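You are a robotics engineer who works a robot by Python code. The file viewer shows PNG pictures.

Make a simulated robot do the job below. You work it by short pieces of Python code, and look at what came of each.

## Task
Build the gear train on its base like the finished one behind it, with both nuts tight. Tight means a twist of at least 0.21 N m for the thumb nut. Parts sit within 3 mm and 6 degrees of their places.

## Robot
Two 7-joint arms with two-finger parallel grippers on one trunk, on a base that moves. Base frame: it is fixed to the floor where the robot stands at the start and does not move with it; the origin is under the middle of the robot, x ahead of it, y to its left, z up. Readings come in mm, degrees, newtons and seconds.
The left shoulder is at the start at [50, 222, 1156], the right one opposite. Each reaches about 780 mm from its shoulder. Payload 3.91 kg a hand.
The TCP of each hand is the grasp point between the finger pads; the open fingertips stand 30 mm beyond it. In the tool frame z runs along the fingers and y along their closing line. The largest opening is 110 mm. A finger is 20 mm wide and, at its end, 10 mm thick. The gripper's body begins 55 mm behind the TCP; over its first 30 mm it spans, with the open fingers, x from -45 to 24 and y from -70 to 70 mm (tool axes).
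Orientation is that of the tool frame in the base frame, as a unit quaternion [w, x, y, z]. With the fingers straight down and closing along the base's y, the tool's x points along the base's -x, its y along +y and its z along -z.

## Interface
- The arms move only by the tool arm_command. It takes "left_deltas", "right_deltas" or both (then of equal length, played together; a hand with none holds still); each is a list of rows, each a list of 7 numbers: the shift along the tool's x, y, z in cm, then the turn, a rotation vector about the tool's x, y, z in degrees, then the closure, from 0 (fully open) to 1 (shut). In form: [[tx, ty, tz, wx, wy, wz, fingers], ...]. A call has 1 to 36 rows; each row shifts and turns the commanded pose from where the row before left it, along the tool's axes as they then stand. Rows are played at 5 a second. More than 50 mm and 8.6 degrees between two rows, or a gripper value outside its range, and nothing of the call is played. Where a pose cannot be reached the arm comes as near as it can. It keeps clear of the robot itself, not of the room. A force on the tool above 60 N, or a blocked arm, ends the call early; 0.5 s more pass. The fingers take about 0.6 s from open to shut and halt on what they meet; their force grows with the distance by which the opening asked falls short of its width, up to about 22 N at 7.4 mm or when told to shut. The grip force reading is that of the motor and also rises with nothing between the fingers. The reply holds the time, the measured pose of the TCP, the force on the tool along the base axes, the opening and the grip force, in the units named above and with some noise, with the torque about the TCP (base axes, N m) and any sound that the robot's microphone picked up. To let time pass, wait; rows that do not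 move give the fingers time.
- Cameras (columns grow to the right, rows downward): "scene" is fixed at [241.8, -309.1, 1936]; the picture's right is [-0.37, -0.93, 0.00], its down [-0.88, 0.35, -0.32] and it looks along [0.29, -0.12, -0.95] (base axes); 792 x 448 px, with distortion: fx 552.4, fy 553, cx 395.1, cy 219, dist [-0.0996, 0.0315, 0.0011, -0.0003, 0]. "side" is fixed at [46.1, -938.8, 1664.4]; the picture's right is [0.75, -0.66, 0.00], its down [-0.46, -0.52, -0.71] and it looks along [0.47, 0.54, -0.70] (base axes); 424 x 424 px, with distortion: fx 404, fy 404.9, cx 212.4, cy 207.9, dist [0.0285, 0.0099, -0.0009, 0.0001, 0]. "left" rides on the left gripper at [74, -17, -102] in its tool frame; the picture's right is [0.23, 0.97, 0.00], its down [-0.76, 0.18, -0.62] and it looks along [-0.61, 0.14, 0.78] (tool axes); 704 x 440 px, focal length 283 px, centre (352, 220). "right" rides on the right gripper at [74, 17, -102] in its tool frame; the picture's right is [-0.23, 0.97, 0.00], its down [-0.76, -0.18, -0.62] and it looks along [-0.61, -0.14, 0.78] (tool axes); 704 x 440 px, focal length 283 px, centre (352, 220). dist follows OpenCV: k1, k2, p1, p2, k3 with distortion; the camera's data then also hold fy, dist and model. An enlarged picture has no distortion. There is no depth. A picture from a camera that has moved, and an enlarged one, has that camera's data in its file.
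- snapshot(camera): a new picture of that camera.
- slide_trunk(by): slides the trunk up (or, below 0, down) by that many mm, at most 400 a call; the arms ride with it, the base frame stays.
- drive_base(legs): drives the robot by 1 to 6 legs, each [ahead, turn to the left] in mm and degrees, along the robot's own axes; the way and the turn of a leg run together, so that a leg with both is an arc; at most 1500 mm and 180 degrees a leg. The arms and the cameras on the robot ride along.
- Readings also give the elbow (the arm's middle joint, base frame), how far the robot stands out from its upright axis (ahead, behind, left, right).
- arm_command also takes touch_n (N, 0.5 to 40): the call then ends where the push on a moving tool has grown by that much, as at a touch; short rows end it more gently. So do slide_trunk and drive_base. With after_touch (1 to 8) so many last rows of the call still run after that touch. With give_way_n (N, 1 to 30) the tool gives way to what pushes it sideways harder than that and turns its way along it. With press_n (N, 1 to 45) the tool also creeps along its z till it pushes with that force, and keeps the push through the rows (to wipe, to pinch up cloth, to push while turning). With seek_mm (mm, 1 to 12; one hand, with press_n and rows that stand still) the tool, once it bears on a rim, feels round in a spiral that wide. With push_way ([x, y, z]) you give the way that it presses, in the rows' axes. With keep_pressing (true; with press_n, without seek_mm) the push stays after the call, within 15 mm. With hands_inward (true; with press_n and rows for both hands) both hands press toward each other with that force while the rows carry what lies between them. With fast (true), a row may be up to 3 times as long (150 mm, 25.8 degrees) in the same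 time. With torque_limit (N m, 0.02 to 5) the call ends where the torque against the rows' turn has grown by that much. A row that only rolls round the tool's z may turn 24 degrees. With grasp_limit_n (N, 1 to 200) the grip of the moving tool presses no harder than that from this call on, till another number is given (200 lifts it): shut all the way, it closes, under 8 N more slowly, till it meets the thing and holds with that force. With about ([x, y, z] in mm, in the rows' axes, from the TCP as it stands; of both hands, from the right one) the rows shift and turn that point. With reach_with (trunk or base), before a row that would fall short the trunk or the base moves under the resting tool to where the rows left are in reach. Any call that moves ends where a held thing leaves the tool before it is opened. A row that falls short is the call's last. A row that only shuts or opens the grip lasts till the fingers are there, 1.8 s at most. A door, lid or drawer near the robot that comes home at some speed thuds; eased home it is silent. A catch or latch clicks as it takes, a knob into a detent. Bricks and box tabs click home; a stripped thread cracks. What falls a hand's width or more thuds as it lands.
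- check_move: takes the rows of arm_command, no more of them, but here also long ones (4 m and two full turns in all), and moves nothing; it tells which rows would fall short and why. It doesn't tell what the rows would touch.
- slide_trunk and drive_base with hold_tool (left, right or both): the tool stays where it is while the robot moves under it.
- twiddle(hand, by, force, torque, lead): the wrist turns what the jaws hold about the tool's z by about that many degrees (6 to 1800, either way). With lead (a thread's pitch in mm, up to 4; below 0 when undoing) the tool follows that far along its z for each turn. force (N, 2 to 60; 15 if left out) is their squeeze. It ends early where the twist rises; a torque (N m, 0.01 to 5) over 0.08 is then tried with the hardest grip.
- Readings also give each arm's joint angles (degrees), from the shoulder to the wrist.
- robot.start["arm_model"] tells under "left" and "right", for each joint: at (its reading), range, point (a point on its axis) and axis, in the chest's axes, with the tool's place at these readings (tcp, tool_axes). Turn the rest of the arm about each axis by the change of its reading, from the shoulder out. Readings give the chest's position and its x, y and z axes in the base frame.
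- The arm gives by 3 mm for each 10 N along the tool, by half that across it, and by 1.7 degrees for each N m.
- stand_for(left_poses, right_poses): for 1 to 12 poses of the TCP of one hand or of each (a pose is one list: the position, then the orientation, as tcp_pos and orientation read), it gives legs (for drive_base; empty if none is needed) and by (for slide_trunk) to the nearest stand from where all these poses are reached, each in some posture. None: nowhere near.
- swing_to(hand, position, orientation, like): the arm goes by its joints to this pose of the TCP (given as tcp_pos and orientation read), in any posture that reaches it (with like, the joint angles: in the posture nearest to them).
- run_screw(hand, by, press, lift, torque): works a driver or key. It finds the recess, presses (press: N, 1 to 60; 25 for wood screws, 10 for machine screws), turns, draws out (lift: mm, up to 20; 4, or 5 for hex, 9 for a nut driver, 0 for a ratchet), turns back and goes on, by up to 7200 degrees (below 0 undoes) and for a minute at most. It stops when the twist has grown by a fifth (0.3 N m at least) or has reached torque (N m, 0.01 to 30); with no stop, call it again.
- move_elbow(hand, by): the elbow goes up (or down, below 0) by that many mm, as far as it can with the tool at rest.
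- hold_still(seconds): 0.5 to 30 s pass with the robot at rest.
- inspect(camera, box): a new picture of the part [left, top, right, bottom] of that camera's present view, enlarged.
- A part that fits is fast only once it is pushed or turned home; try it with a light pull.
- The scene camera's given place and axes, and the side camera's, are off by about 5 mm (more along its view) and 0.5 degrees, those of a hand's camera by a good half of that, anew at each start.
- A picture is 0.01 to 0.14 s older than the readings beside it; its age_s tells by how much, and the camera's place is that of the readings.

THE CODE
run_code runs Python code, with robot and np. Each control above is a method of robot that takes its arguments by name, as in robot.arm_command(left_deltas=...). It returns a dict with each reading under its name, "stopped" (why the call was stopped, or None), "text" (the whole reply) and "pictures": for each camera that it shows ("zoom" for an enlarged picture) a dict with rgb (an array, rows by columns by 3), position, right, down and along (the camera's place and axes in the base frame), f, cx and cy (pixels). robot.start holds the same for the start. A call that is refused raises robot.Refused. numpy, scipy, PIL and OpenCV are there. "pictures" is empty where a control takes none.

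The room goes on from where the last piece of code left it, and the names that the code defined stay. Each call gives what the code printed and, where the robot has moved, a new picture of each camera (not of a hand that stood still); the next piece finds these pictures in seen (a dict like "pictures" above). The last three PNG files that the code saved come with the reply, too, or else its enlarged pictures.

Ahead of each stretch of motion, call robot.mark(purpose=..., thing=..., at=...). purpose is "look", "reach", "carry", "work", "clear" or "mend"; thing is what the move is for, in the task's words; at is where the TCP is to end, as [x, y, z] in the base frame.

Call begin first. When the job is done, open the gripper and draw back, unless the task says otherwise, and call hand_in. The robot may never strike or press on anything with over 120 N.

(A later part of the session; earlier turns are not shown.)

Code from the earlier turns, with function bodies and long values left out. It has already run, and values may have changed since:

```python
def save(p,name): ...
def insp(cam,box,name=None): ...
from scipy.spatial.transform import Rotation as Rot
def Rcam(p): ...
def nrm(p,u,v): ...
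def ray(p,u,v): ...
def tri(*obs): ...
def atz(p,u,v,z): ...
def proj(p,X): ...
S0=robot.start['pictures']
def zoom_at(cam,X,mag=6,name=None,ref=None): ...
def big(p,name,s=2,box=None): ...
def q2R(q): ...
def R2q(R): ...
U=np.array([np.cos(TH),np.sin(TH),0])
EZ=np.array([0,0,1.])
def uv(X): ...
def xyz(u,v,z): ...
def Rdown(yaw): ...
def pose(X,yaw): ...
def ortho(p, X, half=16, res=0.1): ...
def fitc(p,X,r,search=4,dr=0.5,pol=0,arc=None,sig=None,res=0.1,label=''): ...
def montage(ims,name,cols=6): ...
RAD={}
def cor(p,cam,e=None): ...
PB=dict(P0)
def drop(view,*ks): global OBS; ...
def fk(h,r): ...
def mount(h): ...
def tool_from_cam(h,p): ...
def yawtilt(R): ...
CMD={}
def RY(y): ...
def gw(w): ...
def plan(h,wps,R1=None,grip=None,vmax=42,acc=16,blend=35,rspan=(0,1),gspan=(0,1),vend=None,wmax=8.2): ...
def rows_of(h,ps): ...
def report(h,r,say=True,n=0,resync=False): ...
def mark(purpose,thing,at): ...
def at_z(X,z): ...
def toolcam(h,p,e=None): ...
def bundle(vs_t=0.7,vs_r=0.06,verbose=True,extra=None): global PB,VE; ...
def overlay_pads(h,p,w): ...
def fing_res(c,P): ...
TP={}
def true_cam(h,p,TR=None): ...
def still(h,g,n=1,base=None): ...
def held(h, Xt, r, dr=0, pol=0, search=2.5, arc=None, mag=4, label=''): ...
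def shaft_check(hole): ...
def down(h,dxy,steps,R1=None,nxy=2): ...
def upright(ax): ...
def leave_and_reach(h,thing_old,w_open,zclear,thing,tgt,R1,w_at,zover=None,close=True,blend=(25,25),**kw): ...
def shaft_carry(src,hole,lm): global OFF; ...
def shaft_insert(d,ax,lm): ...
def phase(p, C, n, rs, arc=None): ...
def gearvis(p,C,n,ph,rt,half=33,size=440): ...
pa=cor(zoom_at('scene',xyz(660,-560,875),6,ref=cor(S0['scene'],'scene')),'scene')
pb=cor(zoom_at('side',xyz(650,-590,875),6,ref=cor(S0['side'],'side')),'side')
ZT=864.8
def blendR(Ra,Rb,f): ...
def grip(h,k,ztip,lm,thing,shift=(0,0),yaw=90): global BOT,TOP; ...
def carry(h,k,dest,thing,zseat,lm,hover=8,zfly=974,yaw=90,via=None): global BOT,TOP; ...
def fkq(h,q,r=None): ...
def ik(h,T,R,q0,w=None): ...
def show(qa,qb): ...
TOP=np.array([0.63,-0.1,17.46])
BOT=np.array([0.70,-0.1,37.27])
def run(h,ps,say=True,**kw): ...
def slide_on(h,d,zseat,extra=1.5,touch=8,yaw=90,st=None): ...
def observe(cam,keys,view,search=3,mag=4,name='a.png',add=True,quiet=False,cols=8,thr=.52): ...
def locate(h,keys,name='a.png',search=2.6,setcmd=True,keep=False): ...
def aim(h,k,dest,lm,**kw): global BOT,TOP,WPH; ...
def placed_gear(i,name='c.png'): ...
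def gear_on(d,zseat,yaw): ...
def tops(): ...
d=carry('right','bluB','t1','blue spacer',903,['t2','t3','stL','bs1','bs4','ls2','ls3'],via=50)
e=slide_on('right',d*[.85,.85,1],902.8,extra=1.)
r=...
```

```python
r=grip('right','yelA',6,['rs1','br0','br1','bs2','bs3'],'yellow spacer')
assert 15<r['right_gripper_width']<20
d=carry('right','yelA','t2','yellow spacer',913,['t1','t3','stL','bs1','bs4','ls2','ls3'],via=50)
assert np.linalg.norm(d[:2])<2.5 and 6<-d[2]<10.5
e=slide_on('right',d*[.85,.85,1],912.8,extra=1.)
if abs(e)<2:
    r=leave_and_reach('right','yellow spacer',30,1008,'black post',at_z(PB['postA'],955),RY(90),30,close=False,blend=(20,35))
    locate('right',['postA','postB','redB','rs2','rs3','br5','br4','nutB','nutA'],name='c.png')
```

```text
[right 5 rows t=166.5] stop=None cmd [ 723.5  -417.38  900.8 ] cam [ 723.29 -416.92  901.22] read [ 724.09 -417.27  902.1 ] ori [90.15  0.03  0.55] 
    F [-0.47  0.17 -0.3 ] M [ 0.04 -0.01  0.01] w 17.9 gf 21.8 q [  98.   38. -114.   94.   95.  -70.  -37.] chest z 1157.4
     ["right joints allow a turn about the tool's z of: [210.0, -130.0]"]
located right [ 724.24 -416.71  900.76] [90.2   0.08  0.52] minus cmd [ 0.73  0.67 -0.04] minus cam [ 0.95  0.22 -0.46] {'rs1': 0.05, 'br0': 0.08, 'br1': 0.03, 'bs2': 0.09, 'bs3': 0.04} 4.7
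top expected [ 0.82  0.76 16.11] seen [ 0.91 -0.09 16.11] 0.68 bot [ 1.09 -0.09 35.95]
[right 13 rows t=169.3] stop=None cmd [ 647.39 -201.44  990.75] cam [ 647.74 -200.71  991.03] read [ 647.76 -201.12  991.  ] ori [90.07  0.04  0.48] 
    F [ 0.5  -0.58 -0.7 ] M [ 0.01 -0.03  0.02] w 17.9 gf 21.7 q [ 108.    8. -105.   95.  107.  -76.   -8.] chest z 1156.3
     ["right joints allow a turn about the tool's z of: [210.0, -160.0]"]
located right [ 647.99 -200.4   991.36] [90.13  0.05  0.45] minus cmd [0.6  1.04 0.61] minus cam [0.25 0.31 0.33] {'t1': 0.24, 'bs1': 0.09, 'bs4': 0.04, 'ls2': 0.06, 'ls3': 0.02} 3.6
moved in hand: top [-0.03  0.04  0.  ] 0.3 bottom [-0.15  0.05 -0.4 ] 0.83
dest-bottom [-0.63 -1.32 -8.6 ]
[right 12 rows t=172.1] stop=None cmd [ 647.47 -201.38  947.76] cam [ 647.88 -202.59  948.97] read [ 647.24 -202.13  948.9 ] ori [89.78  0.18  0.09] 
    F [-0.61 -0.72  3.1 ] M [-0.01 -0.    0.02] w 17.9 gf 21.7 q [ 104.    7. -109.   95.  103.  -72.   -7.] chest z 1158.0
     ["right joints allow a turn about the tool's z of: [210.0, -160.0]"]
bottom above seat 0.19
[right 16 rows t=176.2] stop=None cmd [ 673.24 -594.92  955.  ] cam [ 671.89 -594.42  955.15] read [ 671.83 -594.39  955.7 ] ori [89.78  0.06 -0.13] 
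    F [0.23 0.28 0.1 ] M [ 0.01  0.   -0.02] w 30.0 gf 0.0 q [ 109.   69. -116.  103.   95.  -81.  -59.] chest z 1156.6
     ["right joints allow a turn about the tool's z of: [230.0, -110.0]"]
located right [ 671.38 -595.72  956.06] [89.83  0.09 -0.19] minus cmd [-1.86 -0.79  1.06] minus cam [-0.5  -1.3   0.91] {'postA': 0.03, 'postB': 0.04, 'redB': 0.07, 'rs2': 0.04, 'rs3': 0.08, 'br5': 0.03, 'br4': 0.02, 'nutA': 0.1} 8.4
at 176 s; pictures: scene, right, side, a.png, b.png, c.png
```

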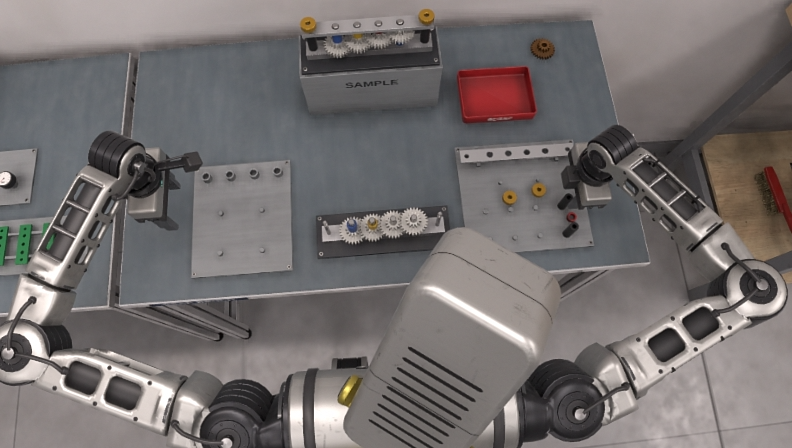

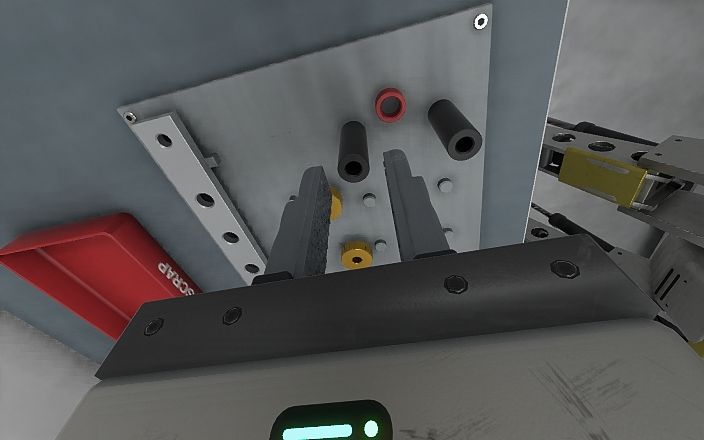

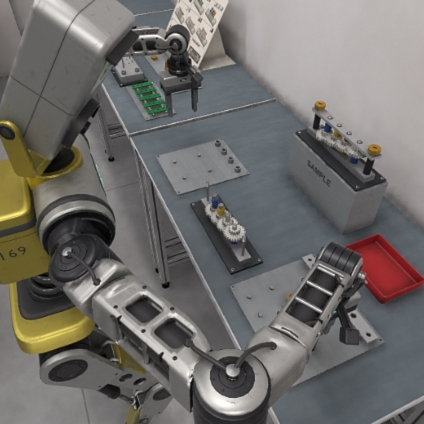

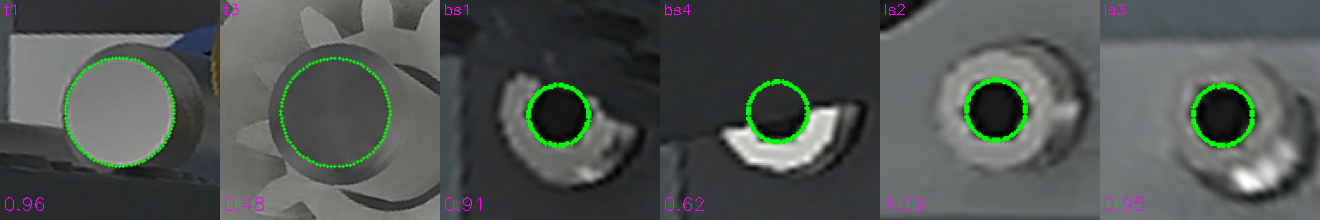

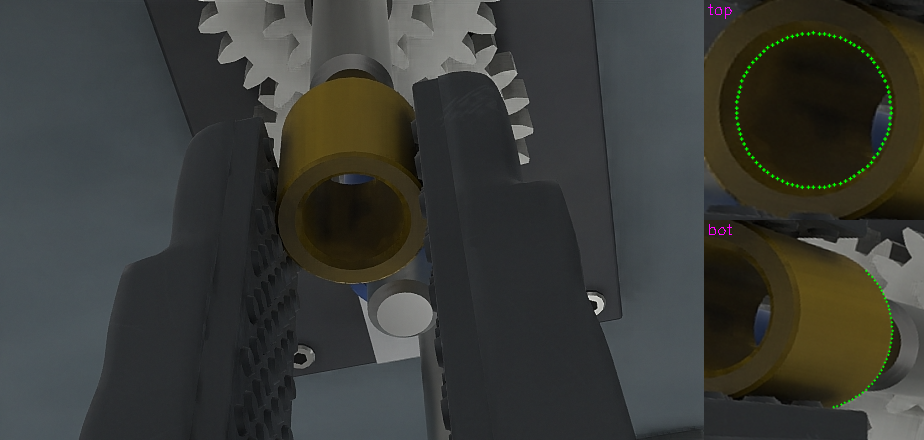

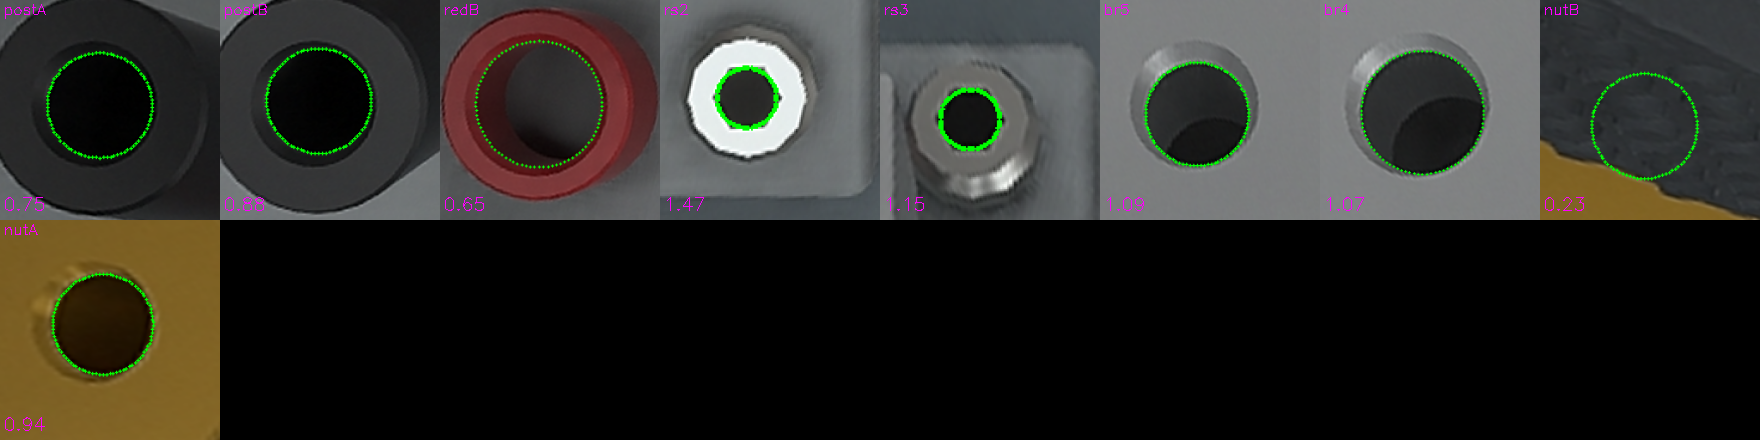

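```python
r=grip('right','postA',25,['postB','redB','rs2','rs3','br5','br4','br3'],'black post')
assert 15<r['right_gripper_width']<20
d=carry('right','postA','stL','black post',883,['t1','t2','bs1','bs4','ls2','ls3'],via=50,zfly=980)
```

```text
[right 6 rows t=178.0] stop=None cmd [ 673.24 -594.92  919.8 ] cam [ 671.79 -596.83  921.31] read [ 673.78 -594.92  919.6 ] ori [89.73  0.15 -0.19] 
    F [-0.23 -0.6  -0.8 ] M [ 0.05 -0.02 -0.01] w 16.9 gf 21.6 q [ 106.   68. -119.  102.   93.  -75.  -59.] chest z 1157.1
     ["right joints allow a turn about the tool's z of: [230.0, -110.0]"]
located right [ 672.47 -595.87  920.48] [89.8   0.15 -0.2 ] minus cmd [-0.78 -0.94  0.68] minus cam [ 0.68  0.96 -0.83] {'postB': 0.04, 'redB': 0.03, 'rs2': 0.03, 'rs3': 0.04, 'br5': 0.03, 'br4': 0.03, 'br3': 0.06} 4.9
top expected [-0.96 -0.76  4.7 ] seen [-1.07 -0.08  4.7 ] 0.69 bot [-1.25 -0.08 55.67]
[right 19 rows t=182.0] stop=None cmd [ 647.49 -115.63 1018.3 ] cam [ 649.99 -114.5  1020.6 ] read [ 649.72 -115.57 1019.3 ] ori [89.9   0.06 -0.01] 
    F [-0.68 -0.84 -0.9 ] M [-0.03 -0.01 -0.02] w 16.9 gf 22.1 q [ 109.   -8. -102.   76.  112.  -80.  -10.] chest z 1156.3
     ["right joints allow a turn about the tool's z of: [200.0, -160.0]"]
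located right [ 649.43 -115.09 1019.58] [89.87  0.05 -0.04] minus cmd [1.95 0.54 1.27] minus cam [-0.55 -0.59 -1.02] {'bs1': 0.03, 'bs4': 0.03, 'ls2': 0.06, 'ls3': 0.02} 4.5
moved in hand: top [ 0.  0. -0.] 0.56 bottom [-0.4  -0.08 -0.4 ] 0.88
dest-bottom [-2.   -0.5  -9.27]
at 182 s; pictures: scene, right, side, a.png, b.png
```

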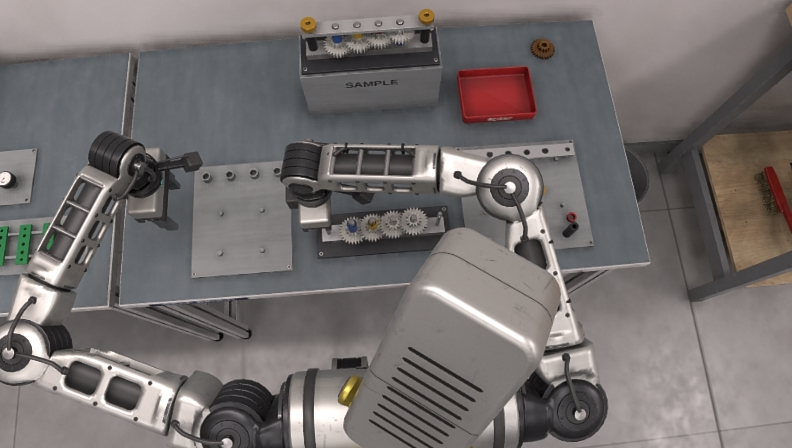

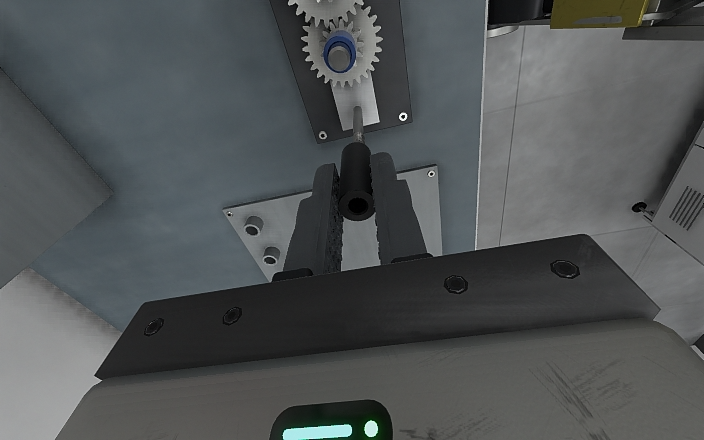

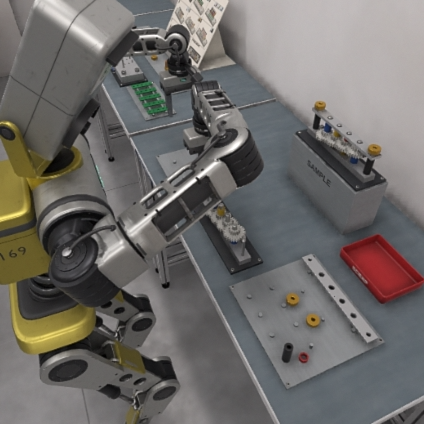

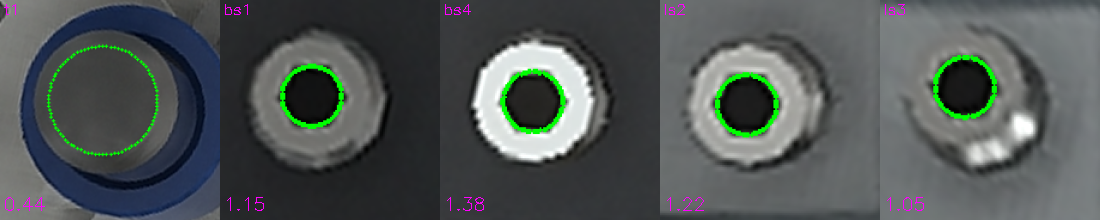

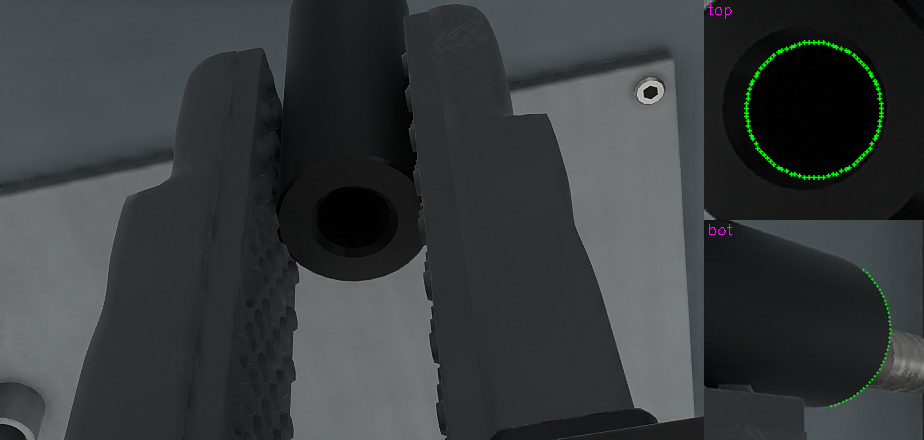

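```python
e=slide_on('right',d*[.9,.9,1],882.8,extra=1.)
if abs(e)<2:
    r=leave_and_reach('right','black post',30,1012,'black post',at_z(PB['postB'],955),RY(90),30,close=False,blend=(18,35))
    locate('right',['postB','redB','rs2','rs3','br5','br4','nutB','nutA'],name='c.png')
```

```text
[right 19 rows t=186.1] stop=None cmd [ 647.66 -115.56  937.48] cam [ 648.31 -114.98  939.29] read [ 647.41 -115.88  937.6 ] ori [89.84  0.05 -0.02] 
    F [-0.94  0.33  3.3 ] M [0.04 0.03 0.03] w 16.9 gf 22.1 q [ 102.  -10. -110.   78.  107.  -72.   -8.] chest z 1158.3
     ["right joints allow a turn about the tool's z of: [190.0, -160.0]"]
bottom above seat 0.25
[right 19 rows t=190.9] stop=None cmd [ 613.18 -594.99  955.  ] cam [ 612.83 -595.98  954.05] read [ 612.8  -595.38  954.6 ] ori [89.8   0.05 -0.05] 
    F [-0.02  0.73  0.2 ] M [0.02 0.02 0.02] w 29.8 gf 0.0 q [ 114.   80. -119.  116.   91.  -83.  -55.] chest z 1158.1
     ["right joints allow a turn about the tool's z of: [220.0, -110.0]"]
located right [ 612.47 -596.34  953.77] [89.85  0.06 -0.09] minus cmd [-0.71 -1.35 -1.23] minus cam [-0.36 -0.36 -0.29] {'postB': 0.06, 'redB': 0.04, 'rs2': 0.05, 'rs3': 0.09, 'br5': 0.01, 'br4': 0.06, 'nutB': 0.08} 3.8
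at 191 s; pictures: scene, right, side, c.png
```

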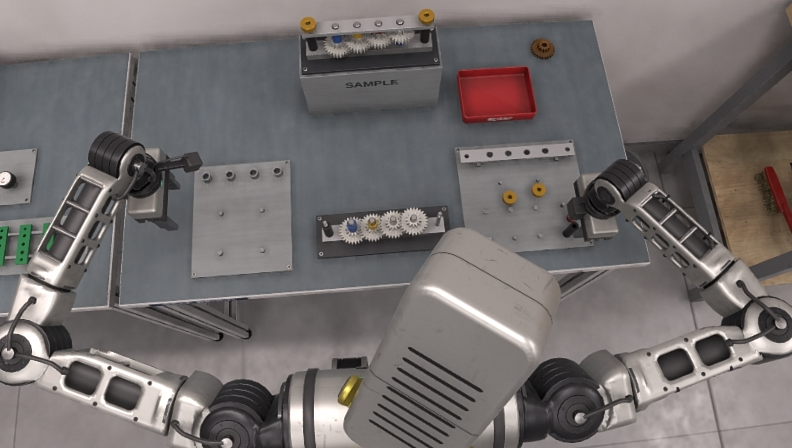

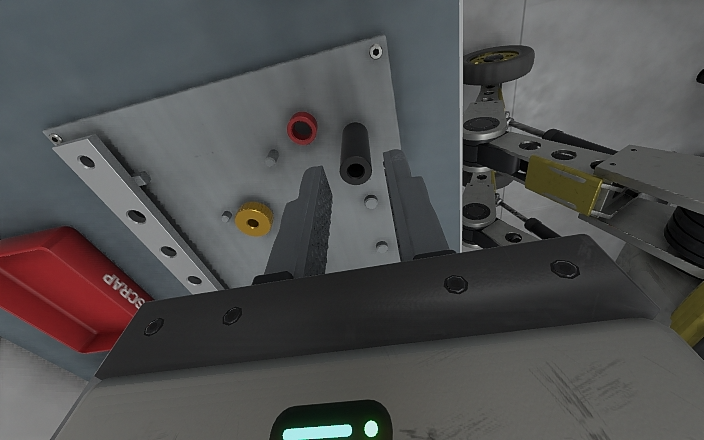

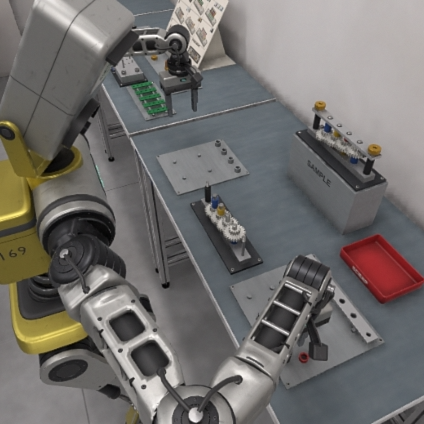

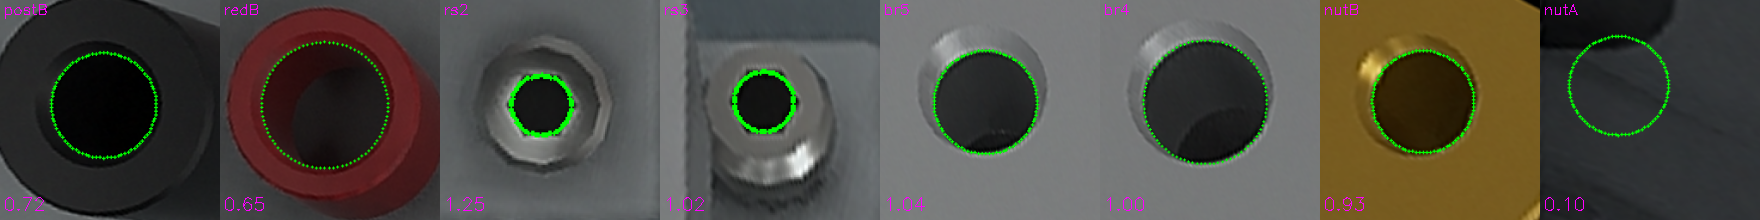

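```python
r=grip('right','postB',26,['redB','rs2','rs3','br5','br4','br3','nutB'],'black post')
assert 15<r['right_gripper_width']<20
d=carry('right','postB','stR','black post',883,['t4','t3','bs2','bs3','rs1','br0'],via=50,zfly=978)
assert np.linalg.norm(d[:2])<3 and 6<-d[2]<10.5
e=slide_on('right',d*[.9,.9,1],882.8,extra=1.)
if abs(e)<2:
    r=leave_and_reach('right','black post',30,1010,'red spacer',at_z(PB['redB'],914),RY(90),30,zover=975,close=False,blend=(18,40))
    locate('right',['redB','rs2','rs3','br5','br4','nutB','nutA'],name='c.png')
```

```text
[right 6 rows t=192.7] stop=None cmd [ 613.18 -594.99  920.8 ] cam [ 612.7  -593.71  921.22] read [ 612.8  -593.39  921.8 ] ori [90.29  0.13 -0.09] 
    F [-0.15 -1.2   0.  ] M [0.02 0.02 0.  ] w 16.6 gf 22.2 q [ 113.   78. -125.  116.   89.  -77.  -55.] chest z 1158.3
     ["right joints allow a turn about the tool's z of: [220.0, -110.0]"]
located right [ 613.34 -594.29  920.65] [90.32  0.11 -0.12] minus cmd [ 0.16  0.7  -0.15] minus cam [ 0.64 -0.59 -0.57] {'redB': 0.01, 'rs2': 0.04, 'br5': 0.06, 'br4': 0.02, 'br3': 0.06, 'nutB': 0.03} 3.0
top expected [0.69 0.17 4.87] seen [ 0.78 -0.1   4.88] 0.67 bot [ 0.68 -0.1  55.85]
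[right 14 rows t=195.7] stop=None cmd [ 647.74 -329.94 1018.54] cam [ 648.23 -329.68 1019.46] read [ 649.42 -328.1  1018.7 ] ori [90.28  0.13 -0.13] 
    F [ 0.11  0.66 -1.2 ] M [ 0.01  0.03 -0.01] w 16.6 gf 22.1 q [ 115.   31. -110.  110.  108.  -78.  -18.] chest z 1158.6
     ["right joints allow a turn about the tool's z of: [210.0, -150.0]"]
located right [ 648.3  -329.26 1019.24] [90.32  0.13 -0.13] minus cmd [0.56 0.68 0.7 ] minus cam [ 0.07  0.42 -0.23] {'bs2': 0.04, 'bs3': 0.03, 'br0': 0.02} 0.8
moved in hand: top [ 0.    0.05 -0.  ] 0.62 bottom [-0.54 -0.03 -0.4 ] 0.91
dest-bottom [-0.69 -0.55 -8.7 ]
[right 19 rows t=199.7] stop=None cmd [ 647.75 -329.82  937.65] cam [ 646.41 -330.66  938.81] read [ 648.16 -329.44  938.5 ] ori [89.83  0.28 -0.14] 
    F [ 1.46 -1.64  5.2 ] M [-0.04  0.03  0.01] w 16.6 gf 22.0 q [ 107.   30. -116.  111.   98.  -69.  -14.] chest z 1158.5
     ["right joints allow a turn about the tool's z of: [200.0, -150.0]"]
bottom above seat 0.06
[right 14 rows t=203.8] stop=None cmd [ 645.67 -609.46  914.  ] cam [ 642.2  -609.2   911.56] read [ 644.63 -609.88  912.1 ] ori [89.93  0.01  0.04] 
    F [ 0.53 -0.36 -0.2 ] M [ 0.02 -0.03  0.  ] w 30.8 gf 0.0 q [ 108.   74. -122.  107.   91.  -75.  -59.] chest z 1158.1
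     ["right joints allow a turn about the tool's z of: [230.0, -110.0]"]
located right [ 643.35 -609.41  911.75] [89.85  0.02  0.02] minus cmd [-2.32  0.06 -2.25] minus cam [ 1.15 -0.2   0.19] {'redB': 0.04, 'rs2': 0.03, 'rs3': 0.08, 'br5': 0.04, 'br4': 0.07} 4.0
at 204 s; pictures: scene, right, side, a.png, b.png, c.png
```

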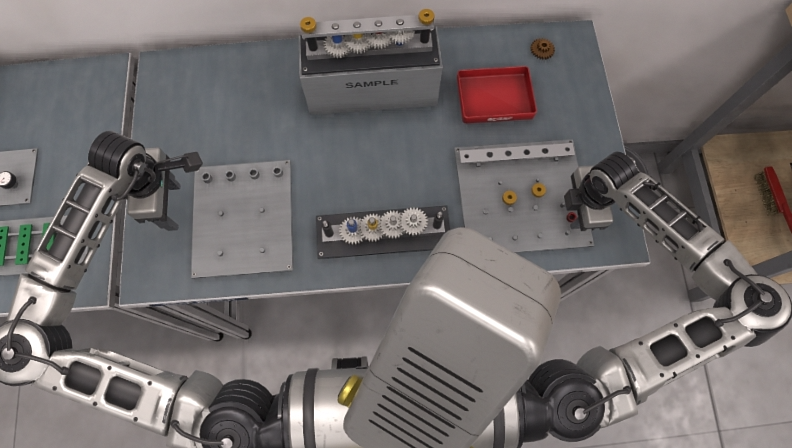

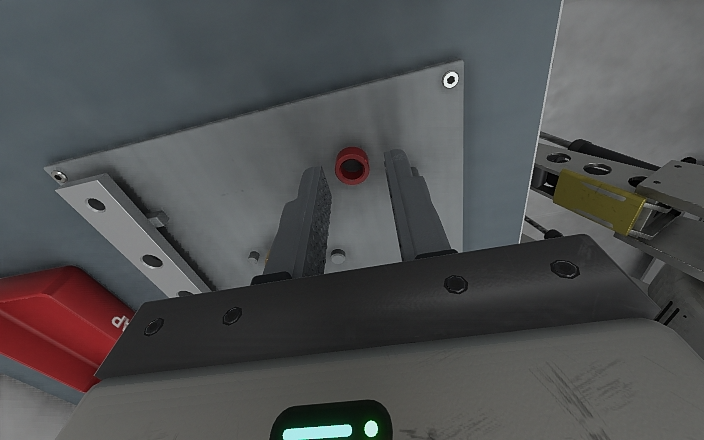

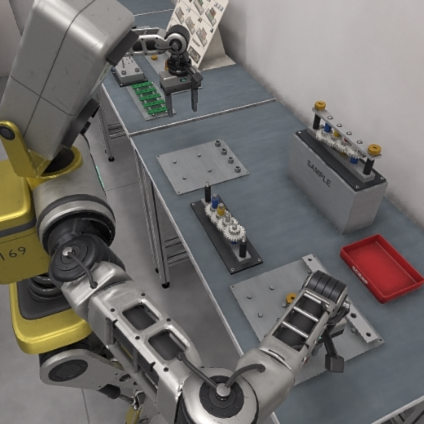

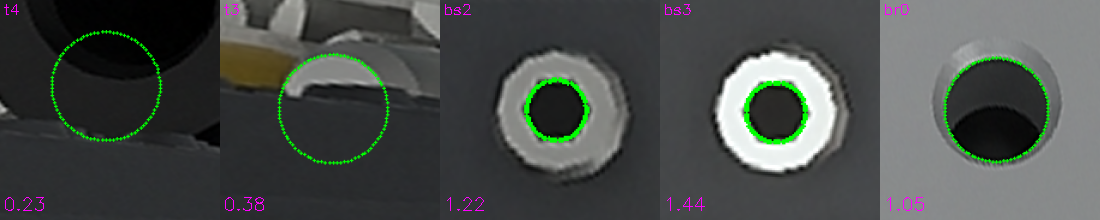

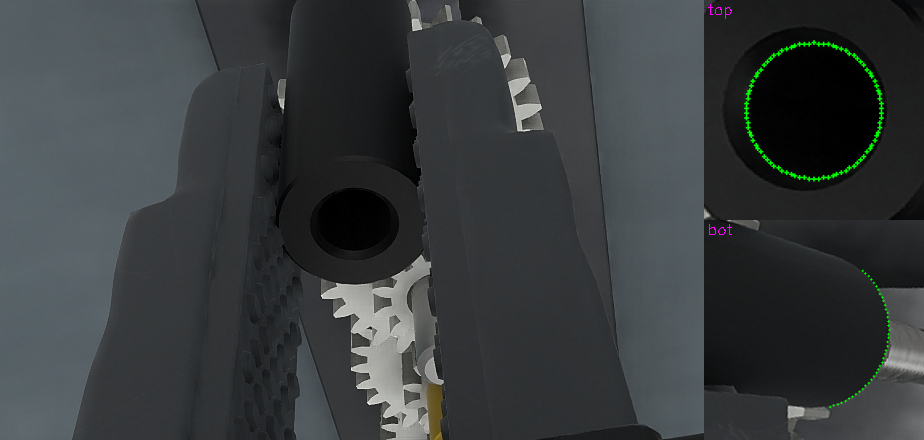

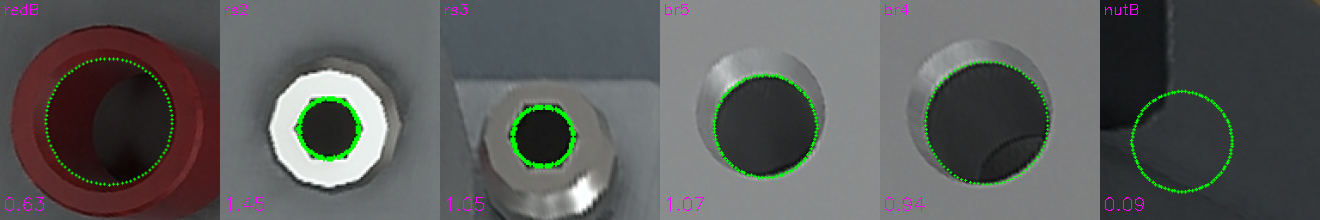

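```python
def grip(h,k,ztip,lm,thing,shift=(0,0),yaw=90,w=None):
    global TOP,BOT
    tgt=at_z(PB[k],ZT+ztip+30)+xyz(*shift,0)
    mark('reach',thing,tgt)
    CMD[h]=(CMD[h][0],blendR(CMD[h][1],RY(yaw),.4))
    c=CMD[h][0]
    ps=plan(h,[at_z(tgt,c[2]-6),tgt],RY(yaw),None if w is None else gw(w),acc=10,vend=5,blend=4,gspan=(0,.3));ps+=still(h,1.,1,ps[-1])
    r=run(h,ps)
    locate(h,lm,name=None,setcmd=False)
    T,R=TP[h];t0=R.T@(PB[k]-T);f=held(h,t0,RAD[k][0],0,RAD[k][2]);TOP=f['t']
    BOT=TOP+np.array([(R.T@[0,0,-1])[0],0,1])*(PB[k][2]-ZT);print('top expected',t0,'seen',TOP,round(f['score'],2),'bot',BOT)
    return r
tops()
r=grip('right','redB',2.6,['rs2','rs3','br5','br4','br3','nutB'],'red spacer',shift=(-.3,-2.3),w=26.5)
assert 15<r['right_gripper_width']<20
d=carry('right','redB','t3','red spacer',923,['t4','t2','t1','bs1','bs4','ls2','ls3'],via=50)
```

```text
t1 [-0.11  0.16] 0.68; t2 [-0.19  0.18] 0.69; t3 [-0.25  0.12] 0.67; t4 [-0.42  0.37] 0.67; 
[right 4 rows t=205.2] stop=None cmd [ 645.37 -611.76  897.4 ] cam [ 646.18 -611.53  897.54] read [ 645.24 -611.16  897.2 ] ori [89.92 -0.07 -0.11] 
    F [ 0.04  0.54 -0.6 ] M [-0.03  0.   -0.02] w 17.4 gf 21.9 q [ 106.   73. -123.  106.   90.  -72.  -60.] chest z 1158.1
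     ["right joints allow a turn about the tool's z of: [230.0, -110.0]"]
located right [ 645.95 -611.55  896.92] [89.91 -0.07 -0.12] minus cmd [ 0.59  0.22 -0.48] minus cam [-0.22 -0.01 -0.62] {'rs2': 0.02, 'rs3': 0.06, 'br5': 0.05, 'br4': 0.04} 2.1
top expected [-2.13  0.26 22.41] seen [-2.17 -0.08 22.41] 0.59 bot [-2.19 -0.08 32.11]
[right 16 rows t=208.6] stop=None cmd [ 647.42 -244.44  986.91] cam [ 648.14 -245.78  988.05] read [ 648.96 -245.52  987.8 ] ori [89.92 -0.03  0.04] 
    F [ 0.23  0.28 -1.  ] M [-0.01 -0.01  0.  ] w 17.4 gf 21.4 q [ 109.   16. -108.  101.  106.  -75.  -10.] chest z 1158.5
     ["right joints allow a turn about the tool's z of: [210.0, -160.0]"]
located right [ 648.72 -245.04  988.24] [89.91 -0.02  0.03] minus cmd [ 1.29 -0.6   1.32] minus cam [0.58 0.74 0.19] {'t2': 0.15, 'bs1': 0.02} 1.4
moved in hand: top [ 0.04  0.01 -0.  ] 0.7 bottom [ 0.02 -0.05 -0.4 ] 0.94
dest-bottom [-1.28  0.58 -9.32]
at 209 s; pictures: scene, right, side, a.png, b.png
```

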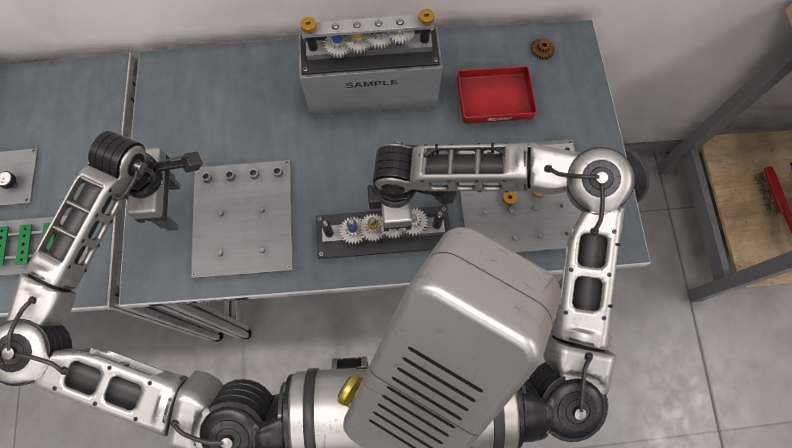

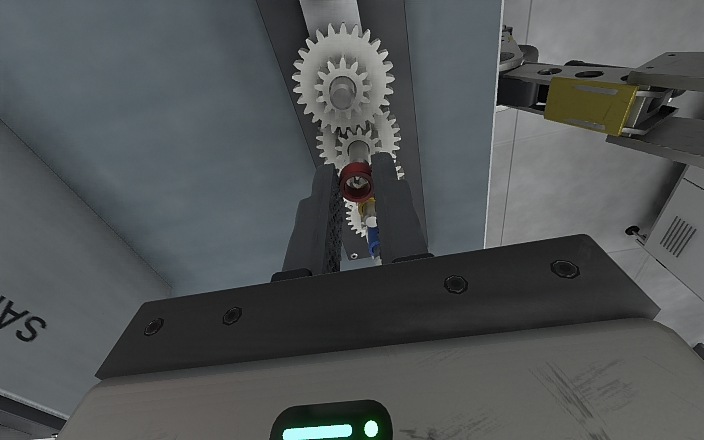

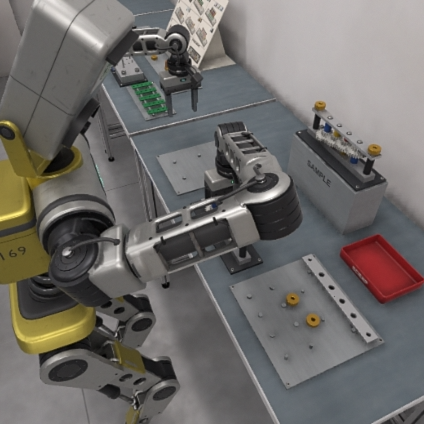

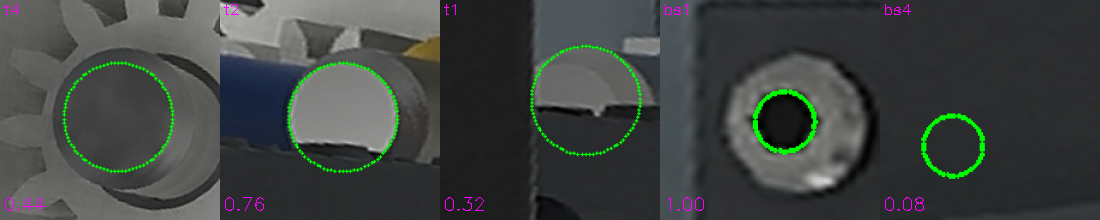

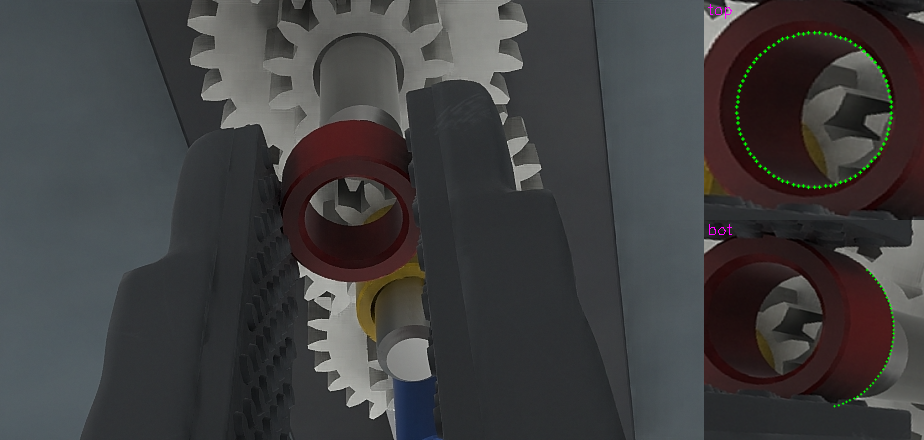

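```python
e=slide_on('right',d*[.9,.9,1],922.7,extra=1.)
PB['brM']=(PB['br2']+PB['br3'])/2
if abs(e)<2:
    r=leave_and_reach('right','red spacer',30,1008,'bridge',at_z(PB['brM'],921),RY(90),42,close=False,blend=(18,45))
    locate('right',['br1','br2','br3','br4','nutB','nutA','rs1','bs3'],name='a.png')
    tops();placed_gear(4)
```

```text
[right 10 rows t=210.9] stop=None cmd [ 647.56 -244.5   953.81] cam [ 646.73 -244.79  955.03] read [ 647.88 -244.08  955.4 ] ori [89.92 -0.15 -0.02] 
    F [-0.37 -1.16  1.6 ] M [-0.03  0.04  0.01] w 17.4 gf 21.6 q [ 106.   15. -110.  101.  102.  -72.   -9.] chest z 1158.5
     ["right joints allow a turn about the tool's z of: [210.0, -160.0]"]
bottom above seat 0.34
[right 15 rows t=214.7] stop=None cmd [ 793.33 -516.68  921.  ] cam [ 791.5  -515.7   921.06] read [ 792.19 -513.87  920.3 ] ori [90.04 -0.17 -0.07] 
    F [-0.17 -0.47  0.4 ] M [-0.04 -0.01 -0.01] w 40.3 gf 0.0 q [  99.   40. -114.   72.  102.  -74.  -62.] chest z 1158.0
     ["right joints allow a turn about the tool's z of: [240.0, -110.0]"]
located right [ 791.95 -516.    920.35] [90.06 -0.15 -0.08] minus cmd [-1.38  0.69 -0.65] minus cam [ 0.46 -0.3  -0.71] {'br1': 0.0, 'br2': 0.04, 'br3': 0.02, 'br4': 0.01, 'nutB': 0.03, 'nutA': 0.08} 2.9
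t1 [-0.11  0.16] 0.68; t2 [-0.19  0.18] 0.69; t3 [-0.03  0.08] 0.69; t4 [-0.42  0.37] 0.69; 
gear 4 pinion [ 5.64 27.43] wheel [ 5.92 30.9 ]
at 215 s; pictures: scene, right, side, a.png, c.png
```

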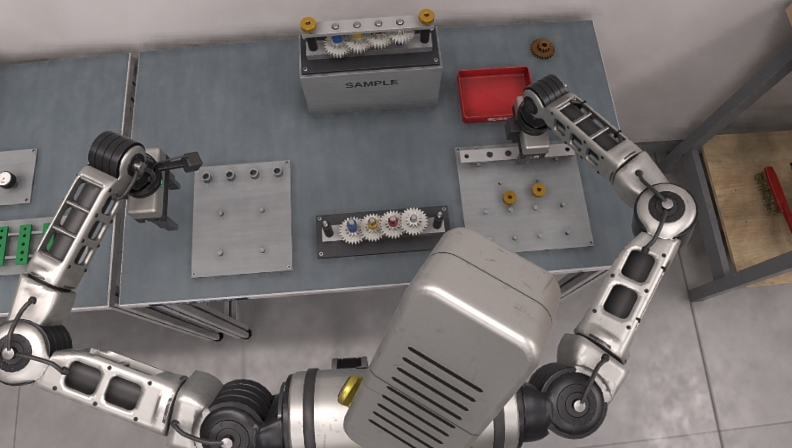

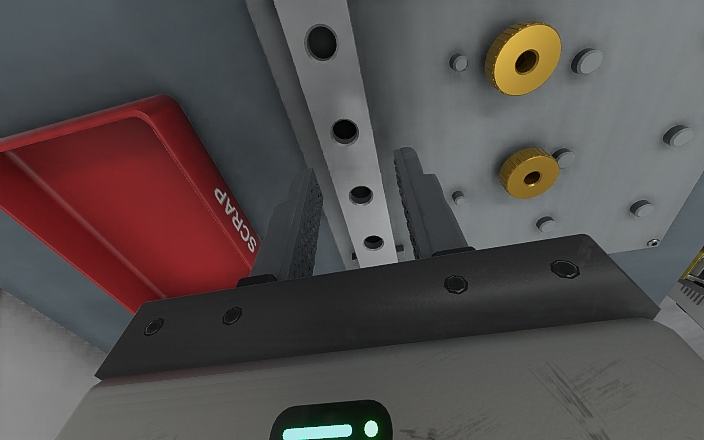

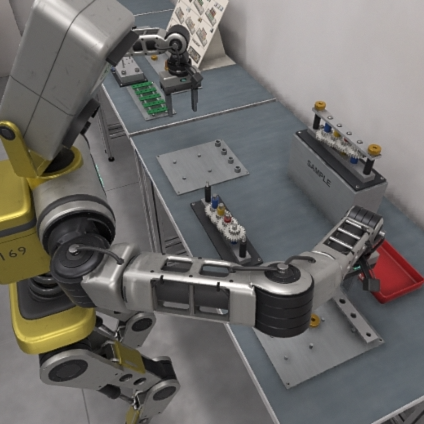

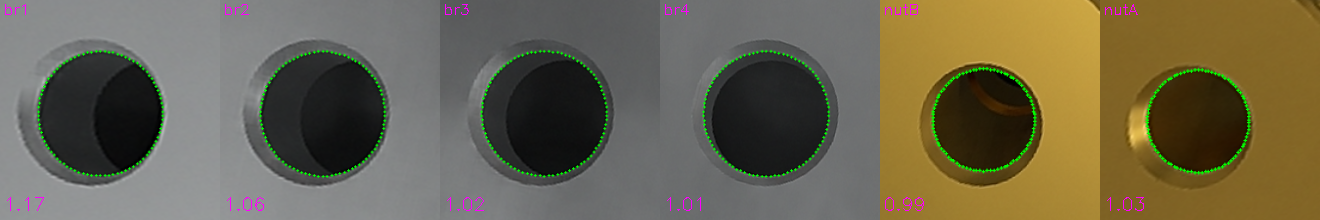

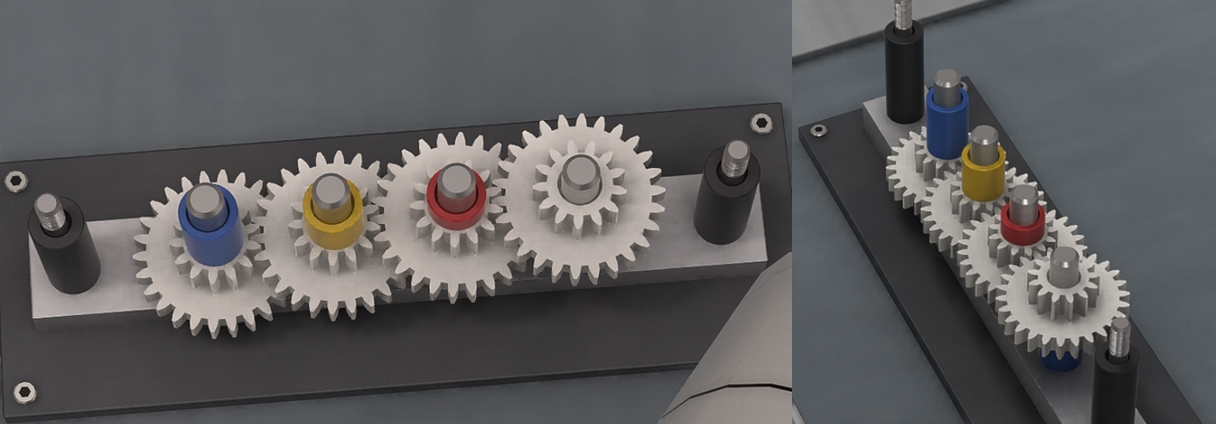

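```python
h='right';tgt=at_z(PB['brM'],900.5)
mark('reach','bridge',tgt)
ps=plan(h,[tgt],RY(90.08),acc=10,vend=5);ps+=still(h,1.,1,ps[-1]);r=run(h,ps)
assert 24<r['right_gripper_width']<31
locate(h,['nutB','nutA','rs1','bs3'],name=None,setcmd=False)
T,R=TP[h];BH={k:R.T@(PB[k]-T) for k in['br0','br1','br2','br3','br4','br5']}
for k in['br2','br3','br4']:
    f=held(h,BH[k],6.3,0,1);print(k,BH[k],f['t'],round(f['score'],2))
mid=(BH['br2']+BH['br3'])/2;mid[1]=-.1;BOT=mid+[0,0,7.6]
PB['stM']=(PB['stL']+PB['stR'])/2
c=CMD[h][0];tgt=PB['stM']+[0,0,9]-RY(90.08)@BOT
mark('carry','bridge',at_z(tgt,933.8+BOT[2]))
ps=plan(h,[at_z(c,1014),at_z(tgt,1012),tgt],RY(90.08),blend=[55,18],vend=8,acc=12,vmax=36);ps+=still(h,1.,1,ps[-1]);r=run(h,ps)
locate(h,['t1','t2','t3','t4','bs1','bs4','ls2','ls3'],name='a.png')
pa=cor(zoom_at('scene',xyz(648,-222,960),5.5,ref=cor(S0['scene'],'scene')),'scene');big(pa,'b.png',1.3)
pb=cor(zoom_at('side',xyz(648,-222,960),4.5,ref=cor(S0['side'],'side')),'side');big(pb,'c.png',2)
```

```text
[right 5 rows t=216.3] stop=None cmd [ 793.33 -516.68  900.5 ] cam [ 794.02 -517.26  900.78] read [ 793.89 -515.95  901.1 ] ori [89.94 -0.16 -0.06] 
    F [0.54 0.28 1.2 ] M [ 0.04 -0.02 -0.06] w 27.5 gf 22.1 q [  96.   39. -114.   71.  102.  -72.  -62.] chest z 1158.0
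     ["right joints allow a turn about the tool's z of: [240.0, -110.0]"]
located right [ 793.75 -517.2   900.54] [89.96 -0.16 -0.06] minus cmd [ 0.41 -0.51  0.04] minus cam [-0.28  0.07 -0.24] {'nutB': 0.03, 'nutA': 0.03} 0.4
br2 [-20.4    0.38  20.2 ] [-20.18  -0.03  20.19] 1.02
br3 [19.33  0.34 20.22] [19.42 -0.03 20.22] 0.95
br4 [58.99  0.23 20.26] [58.99 -0.06 20.26] 0.94
[right 17 rows t=219.8] stop=None cmd [ 647.61 -223.03  991.47] cam [ 650.08 -222.98  993.89] read [ 648.7  -223.06  991.7 ] ori [89.99  0.04  0.37] 
    F [-0.55 -0.59 -0.8 ] M [0.03 0.02 0.01] w 27.5 gf 22.2 q [ 110.   12. -107.   98.  108.  -75.  -10.] chest z 1157.9
     ["right joints allow a turn about the tool's z of: [210.0, -160.0]"]
Traceback (most recent call last):
  File "code62", line 15, in <module>
    locate(h,['t1','t2','t3','t4','bs1','bs4','ls2','ls3'],name='a.png')
    ~~~~~~^^^^^^^^^^^^^^^^^^^^^^^^^^^^^^^^^^^^^^^^^^^^^^^^^^^^^^^^^^^^^^
  File "code43", line 24, in locate
    T0,R0=tool_from_cam(h,ob[0]['p'])
                          ~~^^^
IndexError: list index out of range
at 220 s; pictures: scene, right, side, a.png
```

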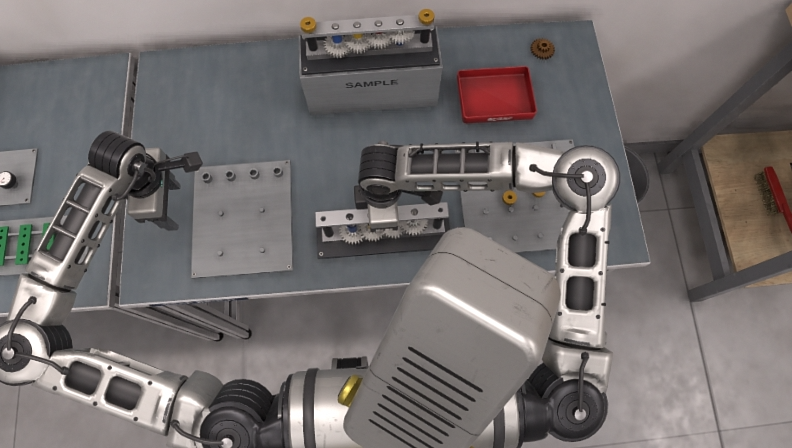

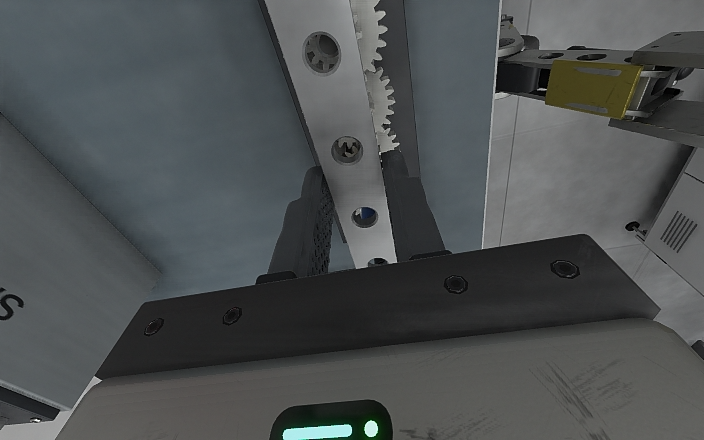

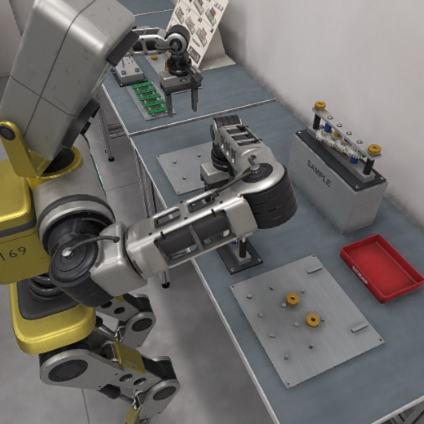

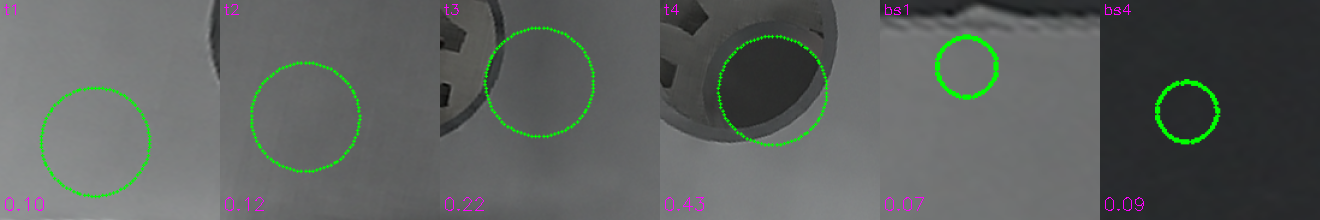

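```python
Tm=(r['T']+np.array(r['right_tcp_pos'])+CMD[h][0])/3;TP[h]=(Tm,r['R'])
for k in['br2','br3','br4']:
    f=held(h,BH[k]-[0,0,.4],7.2,.3,0,search=1.2);print(k,f['t'],round(f['r'],2),round(f['score'],2))
pa=cor(zoom_at('scene',xyz(648,-222,960),5.3,ref=cor(S0['scene'],'scene')),'scene');big(pa,'b.png',1.3)
vis=[];E={}
for k,dk in(('br0','stL'),('br1','t1'),('br4','t4'),('br5','stR')):
    X=Tm+r['R']@(BH[k]*[1,0,1]);f=fitc(pa,X,RAD[k][0],2,0,1,label=k);vis.append(f['vis']);E[k]=PB[dk]-f['C']
    print(k,uv(X),uv(f['C']),'dest-hole',uv(E[k]),round(f['score'],2))
montage(vis,'a.png')
```

```text
br2 [-20.69  -0.1   19.8 ] 7.41 0.9
br3 [19.12 -0.11 19.82] 7.41 0.77
br4 [58.89 -0.13 19.86] 7.4 0.64
br0 [ 648.83 -114.18  973.06] [ 648.46 -113.8   973.06] dest-hole [ -0.89  -0.58 -18.43] 0.74
br1 [ 648.82 -162.85  972.58] [ 648.59 -162.42  972.58] dest-hole [ -1.05  -0.51 -25.78] 0.5
br4 [ 648.8  -281.88  971.71] [ 648.86 -281.39  971.71] dest-hole [ -1.48  -0.23 -24.91] 0.38
br5 [ 648.79 -330.57  971.33] [ 649.   -330.08  971.33] dest-hole [ -1.16  -0.53 -16.64] 0.69
at 220 s; pictures: b.png, a.png
```

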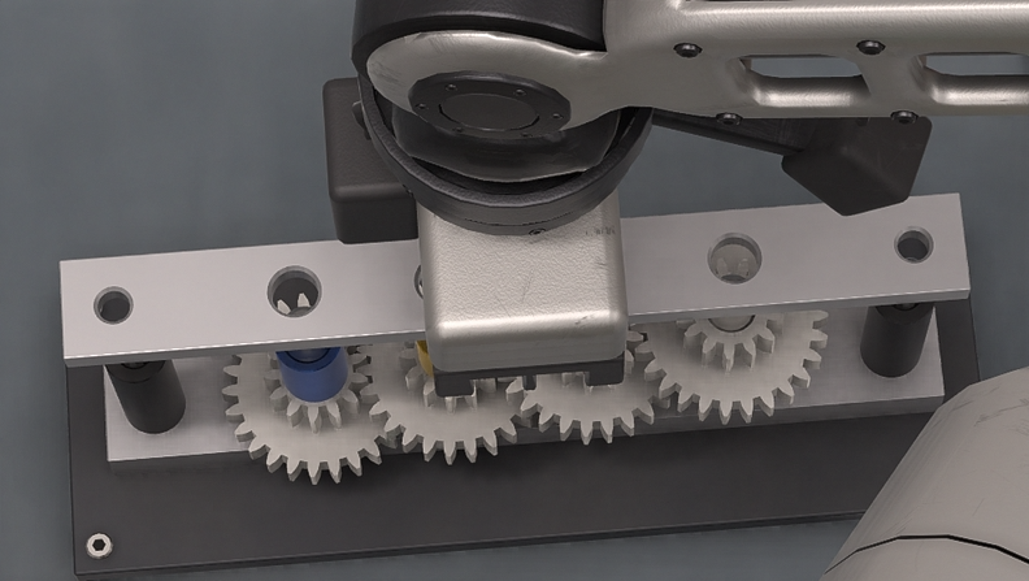

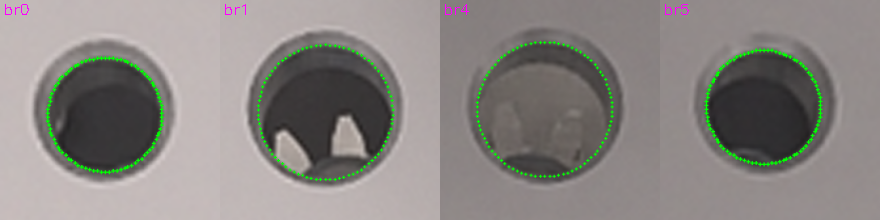

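```python
CMD[h]=TP[h];R=TP[h][1]
R1=Rot.from_rotvec(np.radians(-0.33)*U+np.radians(-0.07)*EZ).as_matrix()@R;print(yawtilt(R1))
dd=xyz(-1.0,-.58,0)-(R1@BOT-R@BOT)
r=run(h,down(h,dd,[4,4,2,1.5,1.5,2.5,2,2,2,3,3,2,1.5,1],R1),touch_n=9)
print('bottom',(r['T'][2]+r['right_tcp_pos'][2])/2-BOT[2])
pa=cor(zoom_at('scene',xyz(648,-222,940),5.3,ref=cor(S0['scene'],'scene')),'scene');big(pa,'b.png',1.3)
```

```text
[89.92  0.04  0.04]
[right 14 rows t=222.9] stop=None cmd [ 647.8  -223.44  960.35] cam [ 647.48 -223.47  962.48] read [ 645.76 -222.72  963.  ] ori [90.   -0.03 -0.  ] 
    F [0.57 0.18 3.1 ] M [0.09 0.06 0.01] w 27.5 gf 21.8 q [ 106.   11. -109.   98.  104.  -72.   -8.] chest z 1157.9
     ["right joints allow a turn about the tool's z of: [210.0, -160.0]"]
bottom 934.9338214667025
at 223 s; pictures: scene, right, side, b.png
```

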